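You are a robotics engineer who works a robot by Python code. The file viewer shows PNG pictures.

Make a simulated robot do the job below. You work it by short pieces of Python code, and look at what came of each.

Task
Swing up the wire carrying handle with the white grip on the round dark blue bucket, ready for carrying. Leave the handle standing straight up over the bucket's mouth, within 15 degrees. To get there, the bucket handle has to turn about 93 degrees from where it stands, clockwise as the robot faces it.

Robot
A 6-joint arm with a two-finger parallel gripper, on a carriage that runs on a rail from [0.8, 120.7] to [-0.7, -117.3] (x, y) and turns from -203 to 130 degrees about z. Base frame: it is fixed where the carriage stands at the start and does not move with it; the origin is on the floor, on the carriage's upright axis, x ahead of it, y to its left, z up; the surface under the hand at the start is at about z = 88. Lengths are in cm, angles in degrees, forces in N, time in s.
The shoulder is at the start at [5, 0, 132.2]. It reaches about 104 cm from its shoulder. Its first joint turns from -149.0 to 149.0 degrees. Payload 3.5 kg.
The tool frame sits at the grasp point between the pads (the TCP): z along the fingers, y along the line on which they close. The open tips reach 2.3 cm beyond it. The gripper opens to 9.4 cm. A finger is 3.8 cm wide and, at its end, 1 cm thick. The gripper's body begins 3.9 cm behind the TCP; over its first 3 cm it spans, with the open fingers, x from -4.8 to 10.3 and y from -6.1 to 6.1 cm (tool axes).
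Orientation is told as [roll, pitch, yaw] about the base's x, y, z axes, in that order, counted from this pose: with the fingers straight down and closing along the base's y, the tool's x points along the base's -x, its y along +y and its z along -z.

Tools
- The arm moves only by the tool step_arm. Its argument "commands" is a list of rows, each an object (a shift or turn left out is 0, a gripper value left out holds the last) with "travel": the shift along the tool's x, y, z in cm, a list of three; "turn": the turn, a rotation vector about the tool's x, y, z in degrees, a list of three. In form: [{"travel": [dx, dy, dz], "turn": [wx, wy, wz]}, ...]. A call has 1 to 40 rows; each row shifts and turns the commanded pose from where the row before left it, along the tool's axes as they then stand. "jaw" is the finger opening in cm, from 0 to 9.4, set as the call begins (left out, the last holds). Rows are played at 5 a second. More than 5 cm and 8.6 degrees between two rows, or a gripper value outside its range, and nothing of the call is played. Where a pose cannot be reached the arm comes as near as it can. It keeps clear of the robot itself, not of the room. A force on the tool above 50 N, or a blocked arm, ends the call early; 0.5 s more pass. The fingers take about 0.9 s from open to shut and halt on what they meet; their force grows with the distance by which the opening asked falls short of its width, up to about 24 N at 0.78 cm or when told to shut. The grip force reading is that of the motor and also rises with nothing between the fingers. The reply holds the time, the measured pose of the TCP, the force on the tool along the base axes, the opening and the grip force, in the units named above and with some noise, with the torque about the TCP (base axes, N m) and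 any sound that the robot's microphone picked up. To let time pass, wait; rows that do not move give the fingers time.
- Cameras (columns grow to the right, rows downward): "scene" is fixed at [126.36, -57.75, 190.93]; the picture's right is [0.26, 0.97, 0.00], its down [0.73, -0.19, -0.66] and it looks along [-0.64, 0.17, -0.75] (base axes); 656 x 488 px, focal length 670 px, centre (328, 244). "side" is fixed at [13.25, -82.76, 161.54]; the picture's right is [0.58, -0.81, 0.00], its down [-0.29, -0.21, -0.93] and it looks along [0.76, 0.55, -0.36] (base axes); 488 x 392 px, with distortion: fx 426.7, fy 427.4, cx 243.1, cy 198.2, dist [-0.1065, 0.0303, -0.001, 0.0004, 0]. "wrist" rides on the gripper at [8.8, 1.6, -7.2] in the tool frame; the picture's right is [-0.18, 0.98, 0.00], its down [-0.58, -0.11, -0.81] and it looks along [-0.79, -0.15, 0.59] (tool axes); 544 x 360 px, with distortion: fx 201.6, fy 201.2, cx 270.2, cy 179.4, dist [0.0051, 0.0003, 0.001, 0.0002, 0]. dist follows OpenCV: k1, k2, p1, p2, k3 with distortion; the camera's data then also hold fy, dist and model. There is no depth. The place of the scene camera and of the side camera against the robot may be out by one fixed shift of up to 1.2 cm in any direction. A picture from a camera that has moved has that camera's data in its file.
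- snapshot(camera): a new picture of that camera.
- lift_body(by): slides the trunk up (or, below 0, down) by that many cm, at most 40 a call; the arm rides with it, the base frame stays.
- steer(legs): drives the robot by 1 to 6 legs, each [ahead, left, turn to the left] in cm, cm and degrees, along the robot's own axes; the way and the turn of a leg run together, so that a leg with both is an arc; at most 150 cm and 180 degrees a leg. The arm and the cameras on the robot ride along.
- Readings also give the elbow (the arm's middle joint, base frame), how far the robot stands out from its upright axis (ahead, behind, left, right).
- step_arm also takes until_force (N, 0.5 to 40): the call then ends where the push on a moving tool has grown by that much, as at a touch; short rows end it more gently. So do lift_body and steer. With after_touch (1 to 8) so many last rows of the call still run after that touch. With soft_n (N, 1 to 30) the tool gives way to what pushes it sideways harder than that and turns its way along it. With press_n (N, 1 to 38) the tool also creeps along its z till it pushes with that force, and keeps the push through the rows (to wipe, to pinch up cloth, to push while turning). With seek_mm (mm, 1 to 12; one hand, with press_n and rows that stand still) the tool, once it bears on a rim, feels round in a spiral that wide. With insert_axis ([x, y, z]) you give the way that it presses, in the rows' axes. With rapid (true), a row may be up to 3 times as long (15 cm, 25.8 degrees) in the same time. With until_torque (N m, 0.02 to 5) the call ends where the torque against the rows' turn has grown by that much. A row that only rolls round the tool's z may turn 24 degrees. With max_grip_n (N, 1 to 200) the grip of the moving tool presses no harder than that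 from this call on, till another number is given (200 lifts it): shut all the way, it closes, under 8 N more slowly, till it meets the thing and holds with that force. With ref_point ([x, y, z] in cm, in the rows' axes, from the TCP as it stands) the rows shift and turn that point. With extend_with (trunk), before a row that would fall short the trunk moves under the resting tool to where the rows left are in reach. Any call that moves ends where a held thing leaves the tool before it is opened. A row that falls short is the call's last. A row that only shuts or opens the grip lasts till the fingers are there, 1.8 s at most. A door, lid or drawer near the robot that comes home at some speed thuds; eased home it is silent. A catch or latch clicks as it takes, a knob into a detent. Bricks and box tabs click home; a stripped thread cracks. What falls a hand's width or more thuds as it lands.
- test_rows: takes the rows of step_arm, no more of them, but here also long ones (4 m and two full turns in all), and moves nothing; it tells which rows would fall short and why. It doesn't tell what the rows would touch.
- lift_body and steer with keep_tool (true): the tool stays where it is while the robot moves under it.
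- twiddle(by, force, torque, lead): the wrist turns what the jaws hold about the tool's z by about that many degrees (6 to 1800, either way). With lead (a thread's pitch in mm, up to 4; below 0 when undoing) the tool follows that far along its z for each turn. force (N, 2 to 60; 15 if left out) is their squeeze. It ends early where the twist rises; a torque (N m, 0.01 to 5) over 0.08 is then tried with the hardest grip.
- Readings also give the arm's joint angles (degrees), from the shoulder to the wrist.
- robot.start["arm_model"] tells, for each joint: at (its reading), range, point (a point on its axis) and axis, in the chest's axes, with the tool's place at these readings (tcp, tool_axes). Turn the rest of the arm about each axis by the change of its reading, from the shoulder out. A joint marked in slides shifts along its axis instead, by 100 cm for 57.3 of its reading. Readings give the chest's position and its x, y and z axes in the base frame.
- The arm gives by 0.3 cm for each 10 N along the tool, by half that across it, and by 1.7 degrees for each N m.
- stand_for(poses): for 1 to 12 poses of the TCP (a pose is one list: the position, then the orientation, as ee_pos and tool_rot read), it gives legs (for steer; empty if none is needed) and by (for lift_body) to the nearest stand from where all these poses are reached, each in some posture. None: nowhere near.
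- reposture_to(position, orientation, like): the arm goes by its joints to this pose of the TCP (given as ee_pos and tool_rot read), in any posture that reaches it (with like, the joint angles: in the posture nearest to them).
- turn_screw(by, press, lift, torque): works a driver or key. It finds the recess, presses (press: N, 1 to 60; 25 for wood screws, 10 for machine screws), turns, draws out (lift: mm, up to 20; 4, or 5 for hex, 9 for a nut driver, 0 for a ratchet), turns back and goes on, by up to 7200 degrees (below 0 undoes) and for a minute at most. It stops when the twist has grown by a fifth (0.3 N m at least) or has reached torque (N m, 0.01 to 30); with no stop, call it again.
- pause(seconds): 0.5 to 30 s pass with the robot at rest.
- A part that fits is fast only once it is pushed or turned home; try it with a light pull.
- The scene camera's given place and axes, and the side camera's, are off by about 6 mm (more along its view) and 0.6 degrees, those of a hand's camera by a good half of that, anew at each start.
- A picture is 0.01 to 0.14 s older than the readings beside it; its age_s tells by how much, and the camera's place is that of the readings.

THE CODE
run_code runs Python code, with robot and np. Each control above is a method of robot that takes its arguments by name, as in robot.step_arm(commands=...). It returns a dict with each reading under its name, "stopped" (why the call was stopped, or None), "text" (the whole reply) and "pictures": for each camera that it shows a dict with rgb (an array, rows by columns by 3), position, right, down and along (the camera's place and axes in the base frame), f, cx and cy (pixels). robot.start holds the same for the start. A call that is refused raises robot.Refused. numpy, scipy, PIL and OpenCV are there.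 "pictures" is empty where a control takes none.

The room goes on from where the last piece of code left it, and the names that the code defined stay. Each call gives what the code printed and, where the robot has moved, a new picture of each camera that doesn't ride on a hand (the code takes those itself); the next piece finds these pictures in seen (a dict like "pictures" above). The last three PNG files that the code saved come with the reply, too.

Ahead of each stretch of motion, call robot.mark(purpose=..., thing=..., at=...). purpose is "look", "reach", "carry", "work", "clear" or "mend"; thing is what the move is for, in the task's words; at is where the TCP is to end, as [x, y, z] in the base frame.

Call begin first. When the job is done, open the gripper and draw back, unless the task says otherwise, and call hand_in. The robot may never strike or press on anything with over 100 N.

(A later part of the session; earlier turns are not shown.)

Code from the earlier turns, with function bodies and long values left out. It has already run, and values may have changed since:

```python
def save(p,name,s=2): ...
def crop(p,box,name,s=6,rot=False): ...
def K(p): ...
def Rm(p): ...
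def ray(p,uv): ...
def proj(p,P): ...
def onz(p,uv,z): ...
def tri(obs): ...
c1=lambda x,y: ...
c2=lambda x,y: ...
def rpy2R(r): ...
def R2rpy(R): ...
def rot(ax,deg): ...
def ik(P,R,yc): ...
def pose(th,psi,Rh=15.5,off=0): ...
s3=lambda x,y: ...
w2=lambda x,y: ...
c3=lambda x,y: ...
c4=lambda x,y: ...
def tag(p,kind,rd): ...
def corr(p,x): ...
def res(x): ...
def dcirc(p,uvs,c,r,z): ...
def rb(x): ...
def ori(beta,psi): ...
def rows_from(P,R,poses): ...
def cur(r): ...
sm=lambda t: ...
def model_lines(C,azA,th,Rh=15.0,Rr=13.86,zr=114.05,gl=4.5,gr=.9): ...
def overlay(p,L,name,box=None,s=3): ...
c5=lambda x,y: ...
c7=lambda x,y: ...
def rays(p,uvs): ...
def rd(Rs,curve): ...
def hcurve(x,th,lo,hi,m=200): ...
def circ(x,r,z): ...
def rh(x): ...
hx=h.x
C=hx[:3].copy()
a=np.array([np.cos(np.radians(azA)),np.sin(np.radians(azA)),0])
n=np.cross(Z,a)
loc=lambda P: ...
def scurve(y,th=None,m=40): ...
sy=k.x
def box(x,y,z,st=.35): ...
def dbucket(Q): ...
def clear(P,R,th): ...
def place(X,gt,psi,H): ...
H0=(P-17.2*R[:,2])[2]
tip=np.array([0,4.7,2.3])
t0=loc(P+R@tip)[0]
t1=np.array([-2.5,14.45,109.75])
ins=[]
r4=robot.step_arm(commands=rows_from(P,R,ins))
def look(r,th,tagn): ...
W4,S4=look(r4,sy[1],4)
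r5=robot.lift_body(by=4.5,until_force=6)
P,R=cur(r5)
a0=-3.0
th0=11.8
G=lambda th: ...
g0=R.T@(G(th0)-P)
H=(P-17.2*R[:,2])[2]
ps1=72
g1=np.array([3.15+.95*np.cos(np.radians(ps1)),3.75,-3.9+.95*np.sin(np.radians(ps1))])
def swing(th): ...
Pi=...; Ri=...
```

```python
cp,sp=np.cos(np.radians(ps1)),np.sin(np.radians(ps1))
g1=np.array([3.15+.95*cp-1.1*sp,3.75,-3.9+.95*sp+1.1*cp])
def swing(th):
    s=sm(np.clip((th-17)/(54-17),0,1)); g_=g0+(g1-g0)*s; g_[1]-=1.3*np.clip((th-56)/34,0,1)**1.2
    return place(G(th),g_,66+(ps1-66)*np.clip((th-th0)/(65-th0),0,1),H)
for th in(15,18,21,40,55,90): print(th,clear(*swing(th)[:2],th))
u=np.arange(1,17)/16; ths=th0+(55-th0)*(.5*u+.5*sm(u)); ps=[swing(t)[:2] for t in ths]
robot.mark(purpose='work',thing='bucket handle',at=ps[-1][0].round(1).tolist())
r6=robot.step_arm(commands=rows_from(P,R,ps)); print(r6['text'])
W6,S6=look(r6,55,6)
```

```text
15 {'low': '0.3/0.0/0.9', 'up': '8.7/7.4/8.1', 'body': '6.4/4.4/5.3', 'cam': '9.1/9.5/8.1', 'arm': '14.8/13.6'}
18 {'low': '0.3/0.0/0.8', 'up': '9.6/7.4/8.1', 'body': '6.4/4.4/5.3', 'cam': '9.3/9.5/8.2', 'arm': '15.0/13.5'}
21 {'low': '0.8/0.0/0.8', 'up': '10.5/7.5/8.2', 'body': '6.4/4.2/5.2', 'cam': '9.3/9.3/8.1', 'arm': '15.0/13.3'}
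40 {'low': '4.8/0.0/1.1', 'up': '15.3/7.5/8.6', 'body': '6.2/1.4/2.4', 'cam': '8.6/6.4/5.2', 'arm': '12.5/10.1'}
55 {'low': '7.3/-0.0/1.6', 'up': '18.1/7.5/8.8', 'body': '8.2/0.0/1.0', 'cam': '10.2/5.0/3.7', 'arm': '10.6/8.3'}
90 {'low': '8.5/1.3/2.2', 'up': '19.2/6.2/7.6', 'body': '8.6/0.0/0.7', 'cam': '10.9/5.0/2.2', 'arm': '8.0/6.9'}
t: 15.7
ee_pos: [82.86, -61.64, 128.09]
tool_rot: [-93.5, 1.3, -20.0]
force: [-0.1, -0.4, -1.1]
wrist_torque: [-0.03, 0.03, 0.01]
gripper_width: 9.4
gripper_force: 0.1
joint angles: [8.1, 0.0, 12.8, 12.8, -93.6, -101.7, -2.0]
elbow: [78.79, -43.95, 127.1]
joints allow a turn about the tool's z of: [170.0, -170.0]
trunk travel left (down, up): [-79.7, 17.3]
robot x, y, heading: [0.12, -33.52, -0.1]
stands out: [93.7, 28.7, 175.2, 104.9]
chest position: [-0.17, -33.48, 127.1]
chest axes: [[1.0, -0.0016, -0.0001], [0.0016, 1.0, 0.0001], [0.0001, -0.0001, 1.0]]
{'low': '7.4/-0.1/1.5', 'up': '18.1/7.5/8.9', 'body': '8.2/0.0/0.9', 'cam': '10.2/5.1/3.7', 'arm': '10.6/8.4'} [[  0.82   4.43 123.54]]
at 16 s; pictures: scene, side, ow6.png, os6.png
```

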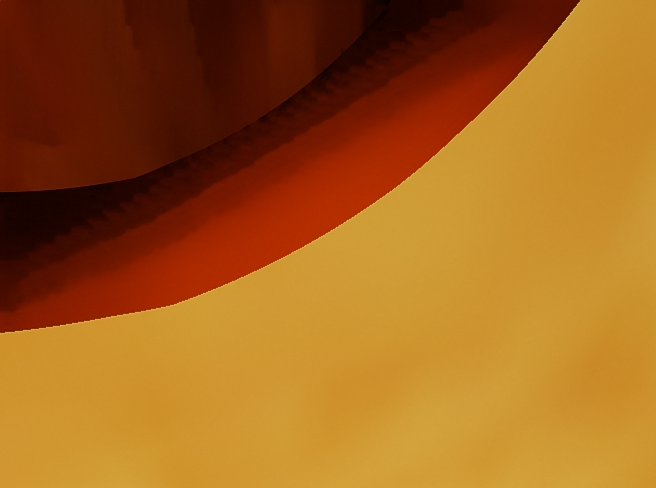

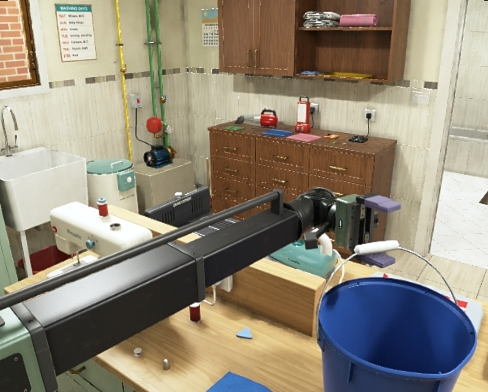

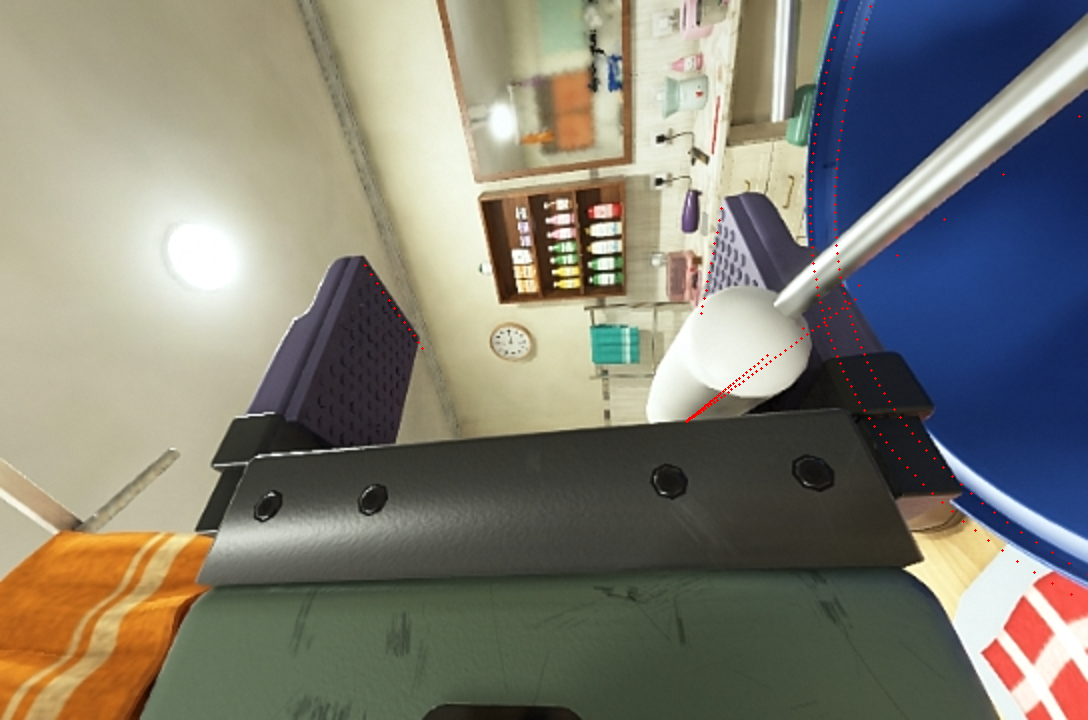

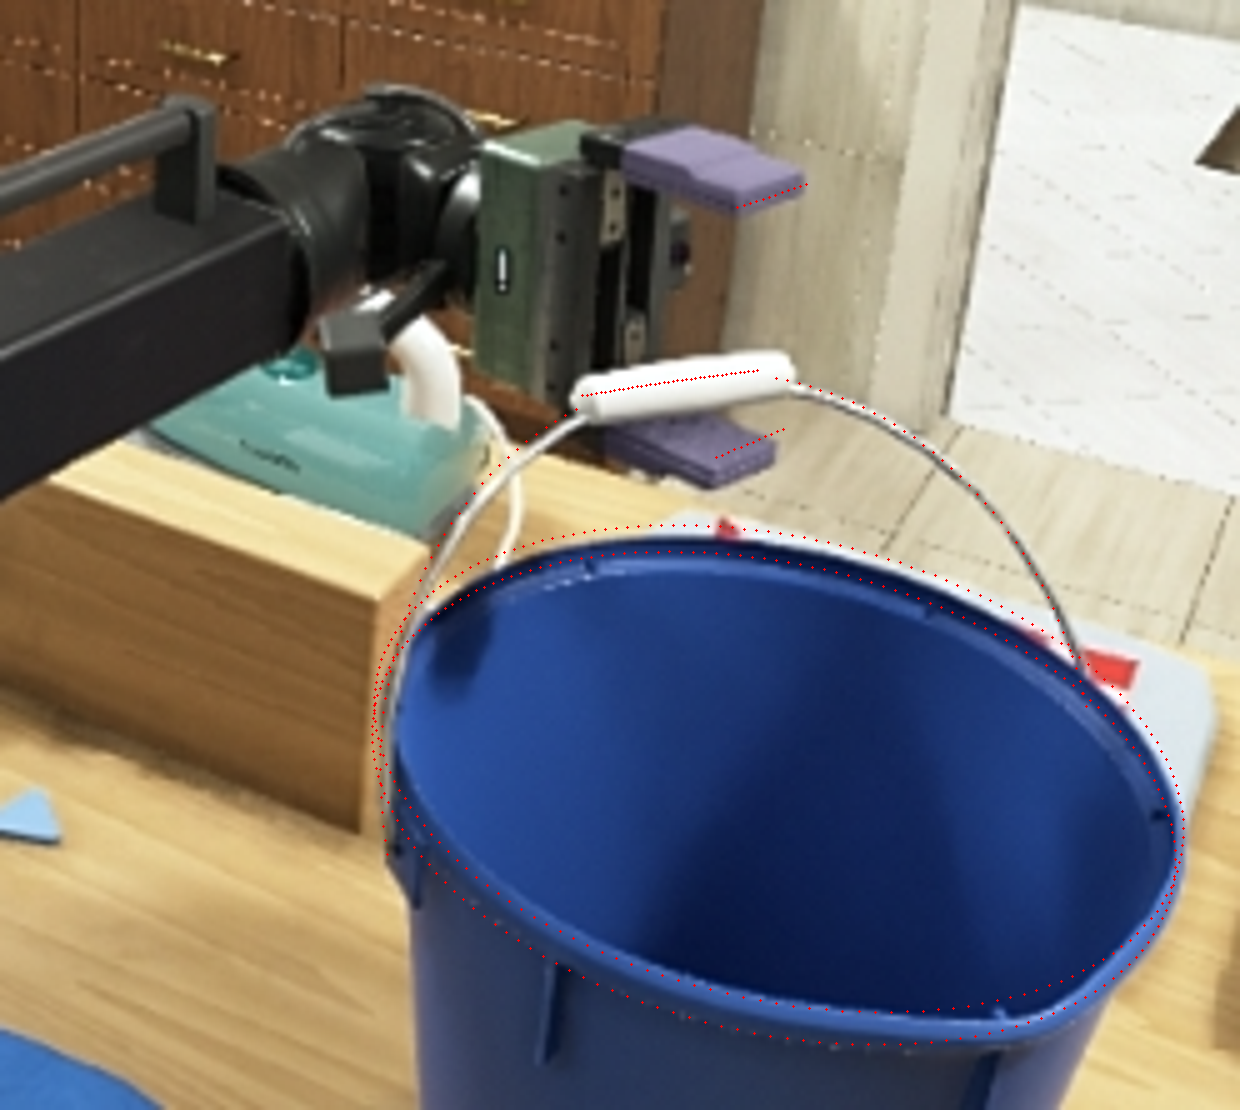

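```python
Pc,Rc=ps[-1]
def swing(th):
    s=sm(np.clip((th-17)/(54-17),0,1)); g_=g0+(g1-g0)*s; g_[1]-=1.1*np.clip((th-63)/27,0,1)**1.1
    return place(G(th),g_,66+(ps1-66)*np.clip((th-th0)/(65-th0),0,1),H)
u=np.arange(1,15)/14; ths=55+35*(.25*u+.75*sm(u)); ps=[swing(t)[:2] for t in ths]
print(clear(*ps[-1],90))
robot.mark(purpose='work',thing='bucket handle',at=ps[-1][0].round(1).tolist())
r7=robot.step_arm(commands=rows_from(Pc,Rc,ps),until_force=6); print(r7['text'])
W7,S7=look(r7,90,7)
```

```text
{'low': '8.7/1.1/2.1', 'up': '19.3/6.4/7.8', 'body': '8.7/0.0/0.7', 'cam': '11.1/5.0/2.3', 'arm': '8.0/6.9'}
t: 19.8
ee_pos: [77.65, -68.25, 129.91]
tool_rot: [-98.8, 3.2, -21.6]
force: [-0.5, 0.6, 1.0]
wrist_torque: [0.0, -0.02, 0.03]
gripper_width: 9.4
gripper_force: 0.0
joint angles: [13.4, 0.0, 11.8, 11.8, -98.9, -97.5, -4.3]
elbow: [74.08, -49.96, 127.36]
joints allow a turn about the tool's z of: [170.0, -160.0]
trunk travel left (down, up): [-79.7, 17.3]
robot x, y, heading: [0.12, -33.52, -0.1]
stands out: [89.0, 28.7, 175.2, 104.9]
chest position: [-0.17, -33.26, 127.18]
chest axes: [[1.0, -0.0016, 0.0001], [0.0016, 1.0, 0.0], [-0.0001, 0.0, 1.0]]
{'low': '8.8/0.9/2.0', 'up': '19.5/6.5/8.0', 'body': '8.9/-0.2/0.5', 'cam': '11.3/4.8/2.3', 'arm': '8.2/6.9'} [[  0.91  -4.43 125.62]]
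at 20 s; pictures: scene, side, ow7.png, os7.png
```

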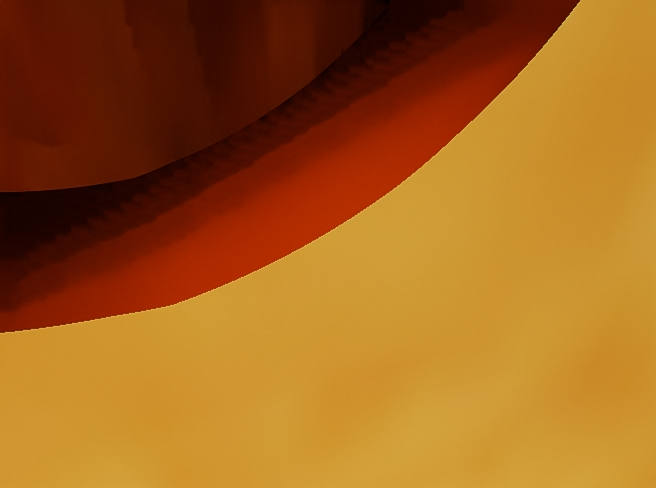

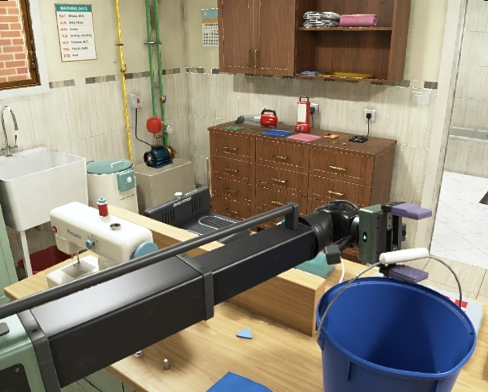

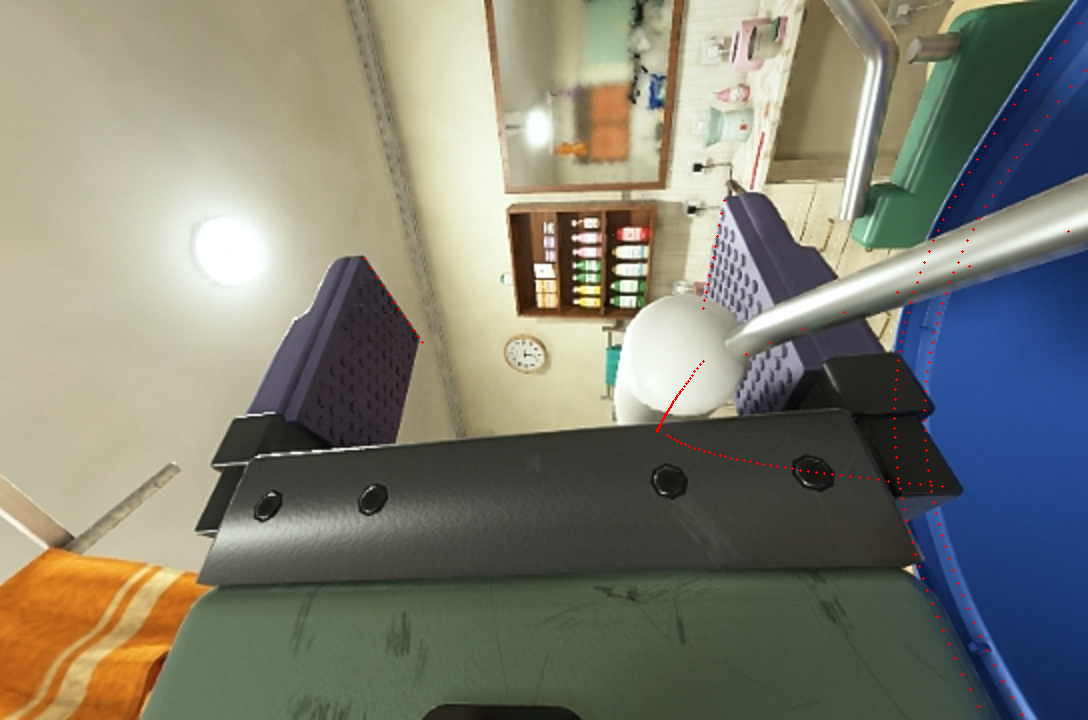

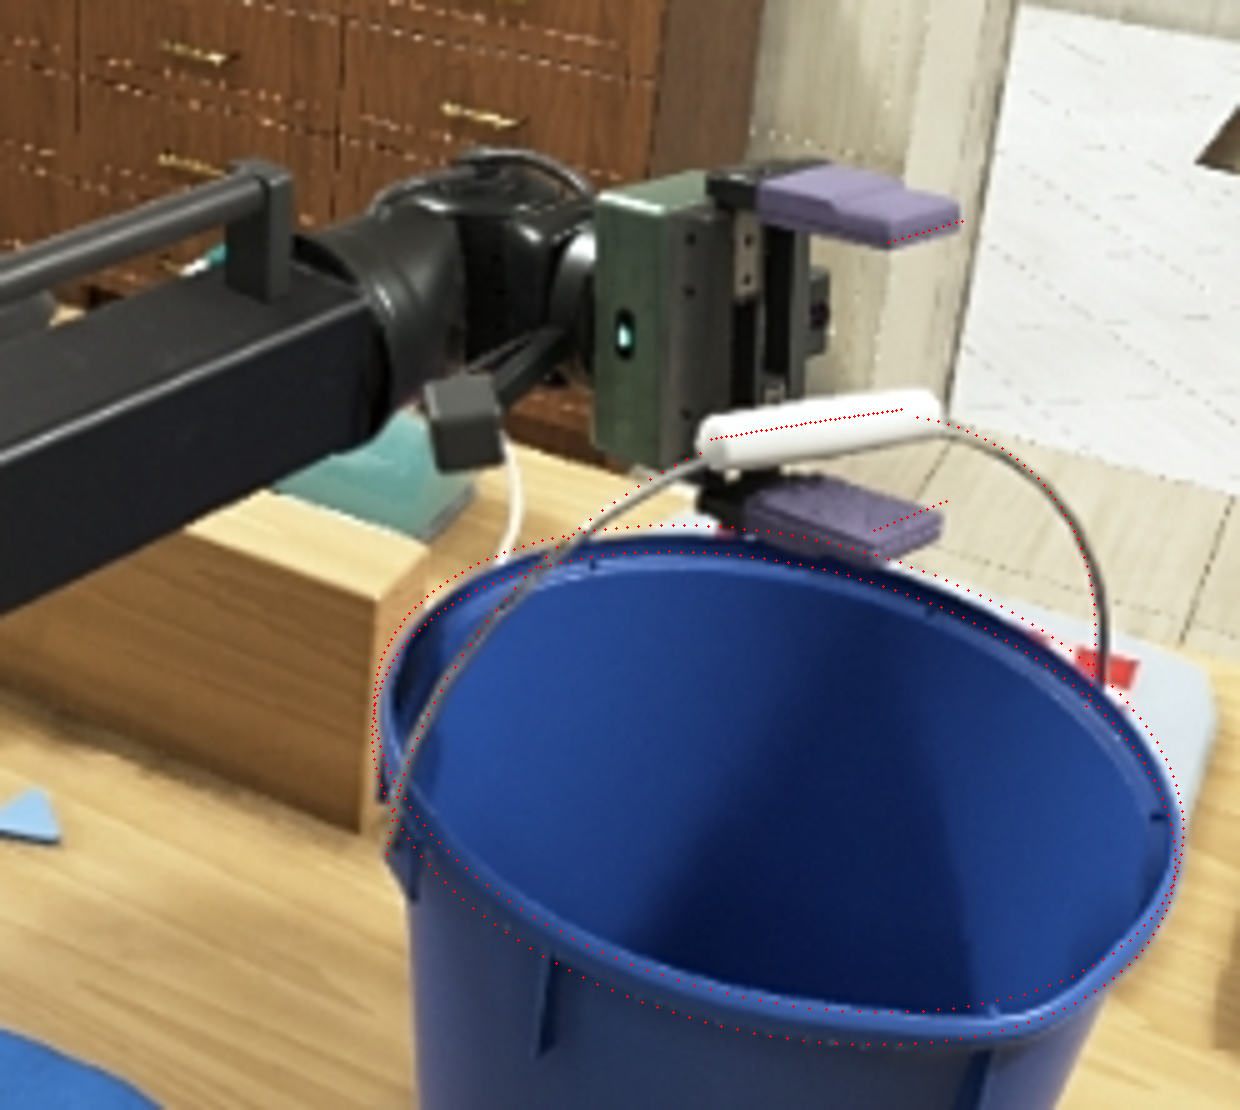

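```python
Pc,Rc=ps[-1]; b0=swing(90)[2]; Wc=Pc-17.2*Rc[:,2]; out=[]
for i in range(1,13):
    s=sm(i/12); Ri=ori(b0+(-1-b0)*min(1,s*2.5),72-10*s*s); Wi=Wc+s*16*n-s*s*3*a; out.append((Wi+17.2*Ri[:,2],Ri))
cl=[clear(*o,91) for o in out]
for c in cl[::2]: print(c)
rows=rows_from(Pc,Rc,out); t=robot.test_rows(commands=rows)['text']; print(t)
ok=min(float(v) for c in cl for k_ in('low','up','cam','arm') for v in c[k_].split('/'))>.9
if 'every row' in t and ok:
    robot.mark(purpose='clear',thing='bucket handle',at=out[-1][0].round(1).tolist())
    r8=robot.step_arm(commands=rows); print(r8['text'])
    W8,S8=look(r8,90,8)
```

```text
{'low': '8.6/1.1/2.2', 'up': '19.2/6.4/7.8', 'body': '8.7/0.6/1.2', 'cam': '11.0/5.2/2.6', 'arm': '8.0/7.3'}
{'low': '7.9/1.6/2.5', 'up': '18.7/5.8/7.3', 'body': '8.4/2.9/3.5', 'cam': '10.5/6.3/4.2', 'arm': '8.5/8.9'}
{'low': '6.9/3.5/4.8', 'up': '17.7/4.9/6.8', 'body': '7.9/6.5/7.2', 'cam': '9.7/8.9/7.1', 'arm': '9.7/11.4'}
{'low': '6.8/6.5/7.7', 'up': '17.6/7.3/9.0', 'body': '7.9/10.6/11.3', 'cam': '9.7/12.3/10.6', 'arm': '11.6/14.2'}
{'low': '6.8/9.9/11.0', 'up': '17.6/10.5/12.0', 'body': '8.1/14.2/14.9', 'cam': '10.4/15.4/13.8', 'arm': '13.7/16.7'}
{'low': '6.9/12.2/13.3', 'up': '17.7/12.8/14.1', 'body': '8.8/16.5/17.2', 'cam': '11.2/17.2/15.7', 'arm': '15.2/18.3'}
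every row is in reach
t: 23.0
ee_pos: [88.16, -54.92, 127.34]
tool_rot: [-90.6, 0.3, -11.5]
force: [-0.1, 0.5, 0.3]
wrist_torque: [0.0, 0.02, 0.0]
gripper_width: 9.4
gripper_force: 0.0
joint angles: [2.9, 0.0, 13.4, 13.4, -90.5, -98.3, -0.3]
elbow: [81.53, -37.4, 127.52]
joints allow a turn about the tool's z of: [170.0, -170.0]
trunk travel left (down, up): [-79.7, 17.3]
robot x, y, heading: [0.12, -33.52, -0.1]
stands out: [96.1, 28.7, 175.2, 104.9]
chest position: [-0.16, -33.26, 127.21]
chest axes: [[1.0, -0.0016, 0.0], [0.0016, 1.0, 0.0], [0.0, 0.0, 1.0]]
{'low': '6.9/12.2/13.3', 'up': '17.7/12.7/14.1', 'body': '8.9/16.5/17.2', 'cam': '11.4/17.2/15.7', 'arm': '15.4/18.4'} [[  0.98  13.37 122.66]]
at 23 s; pictures: scene, side, ow8.png, os8.png
```

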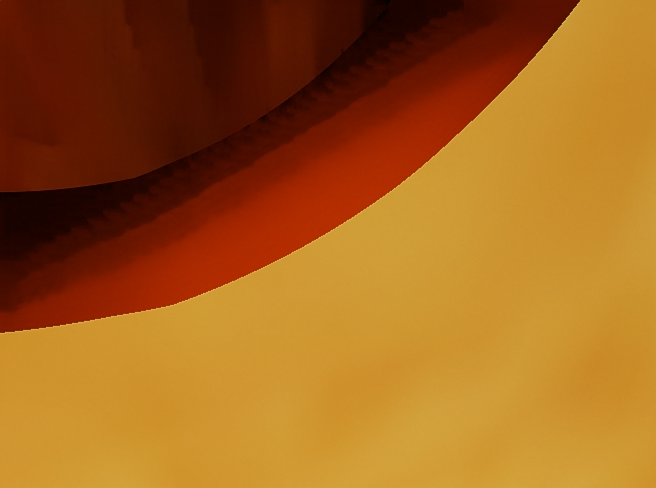

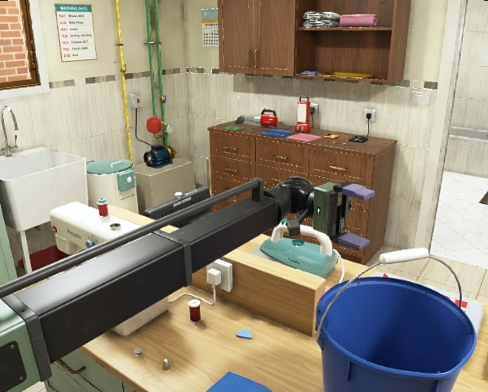

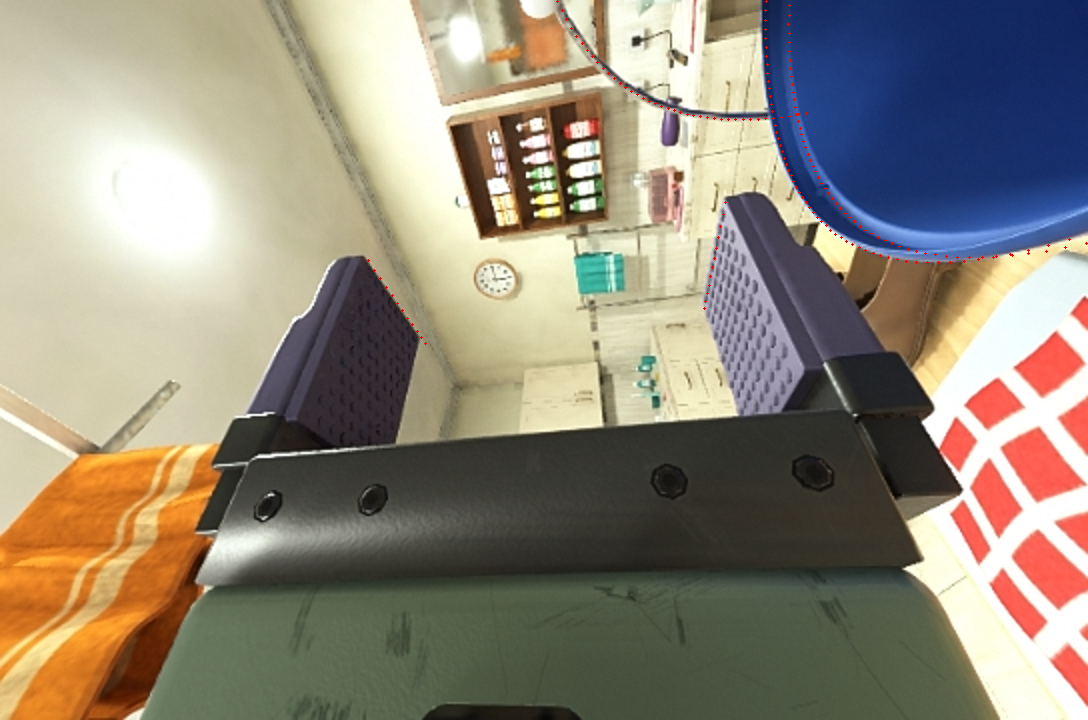

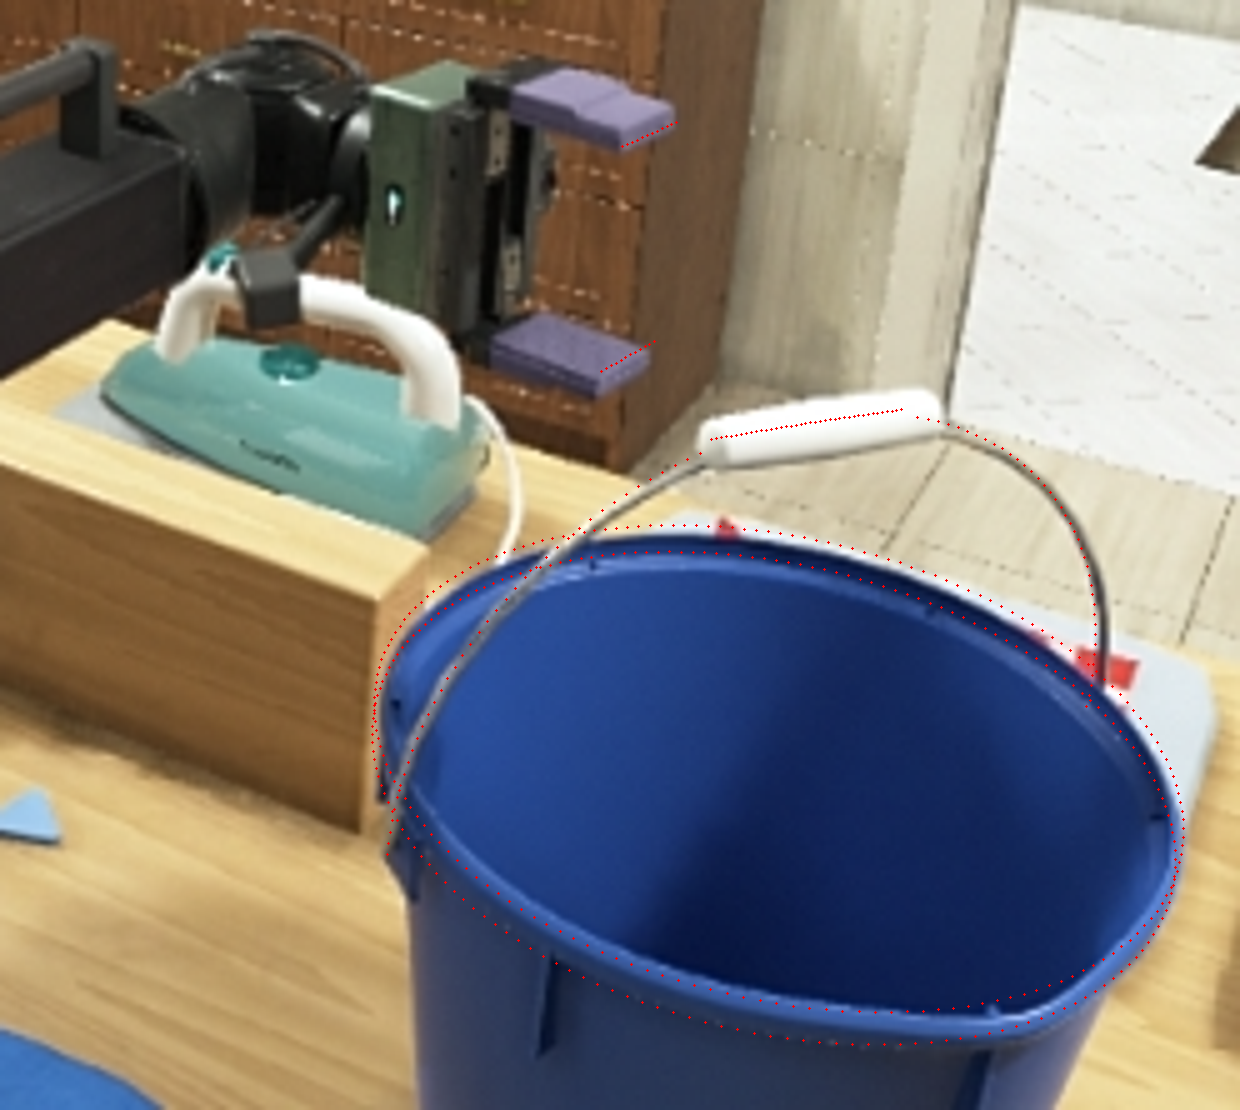

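Request:
hand_in()

```text
Handed in.
```

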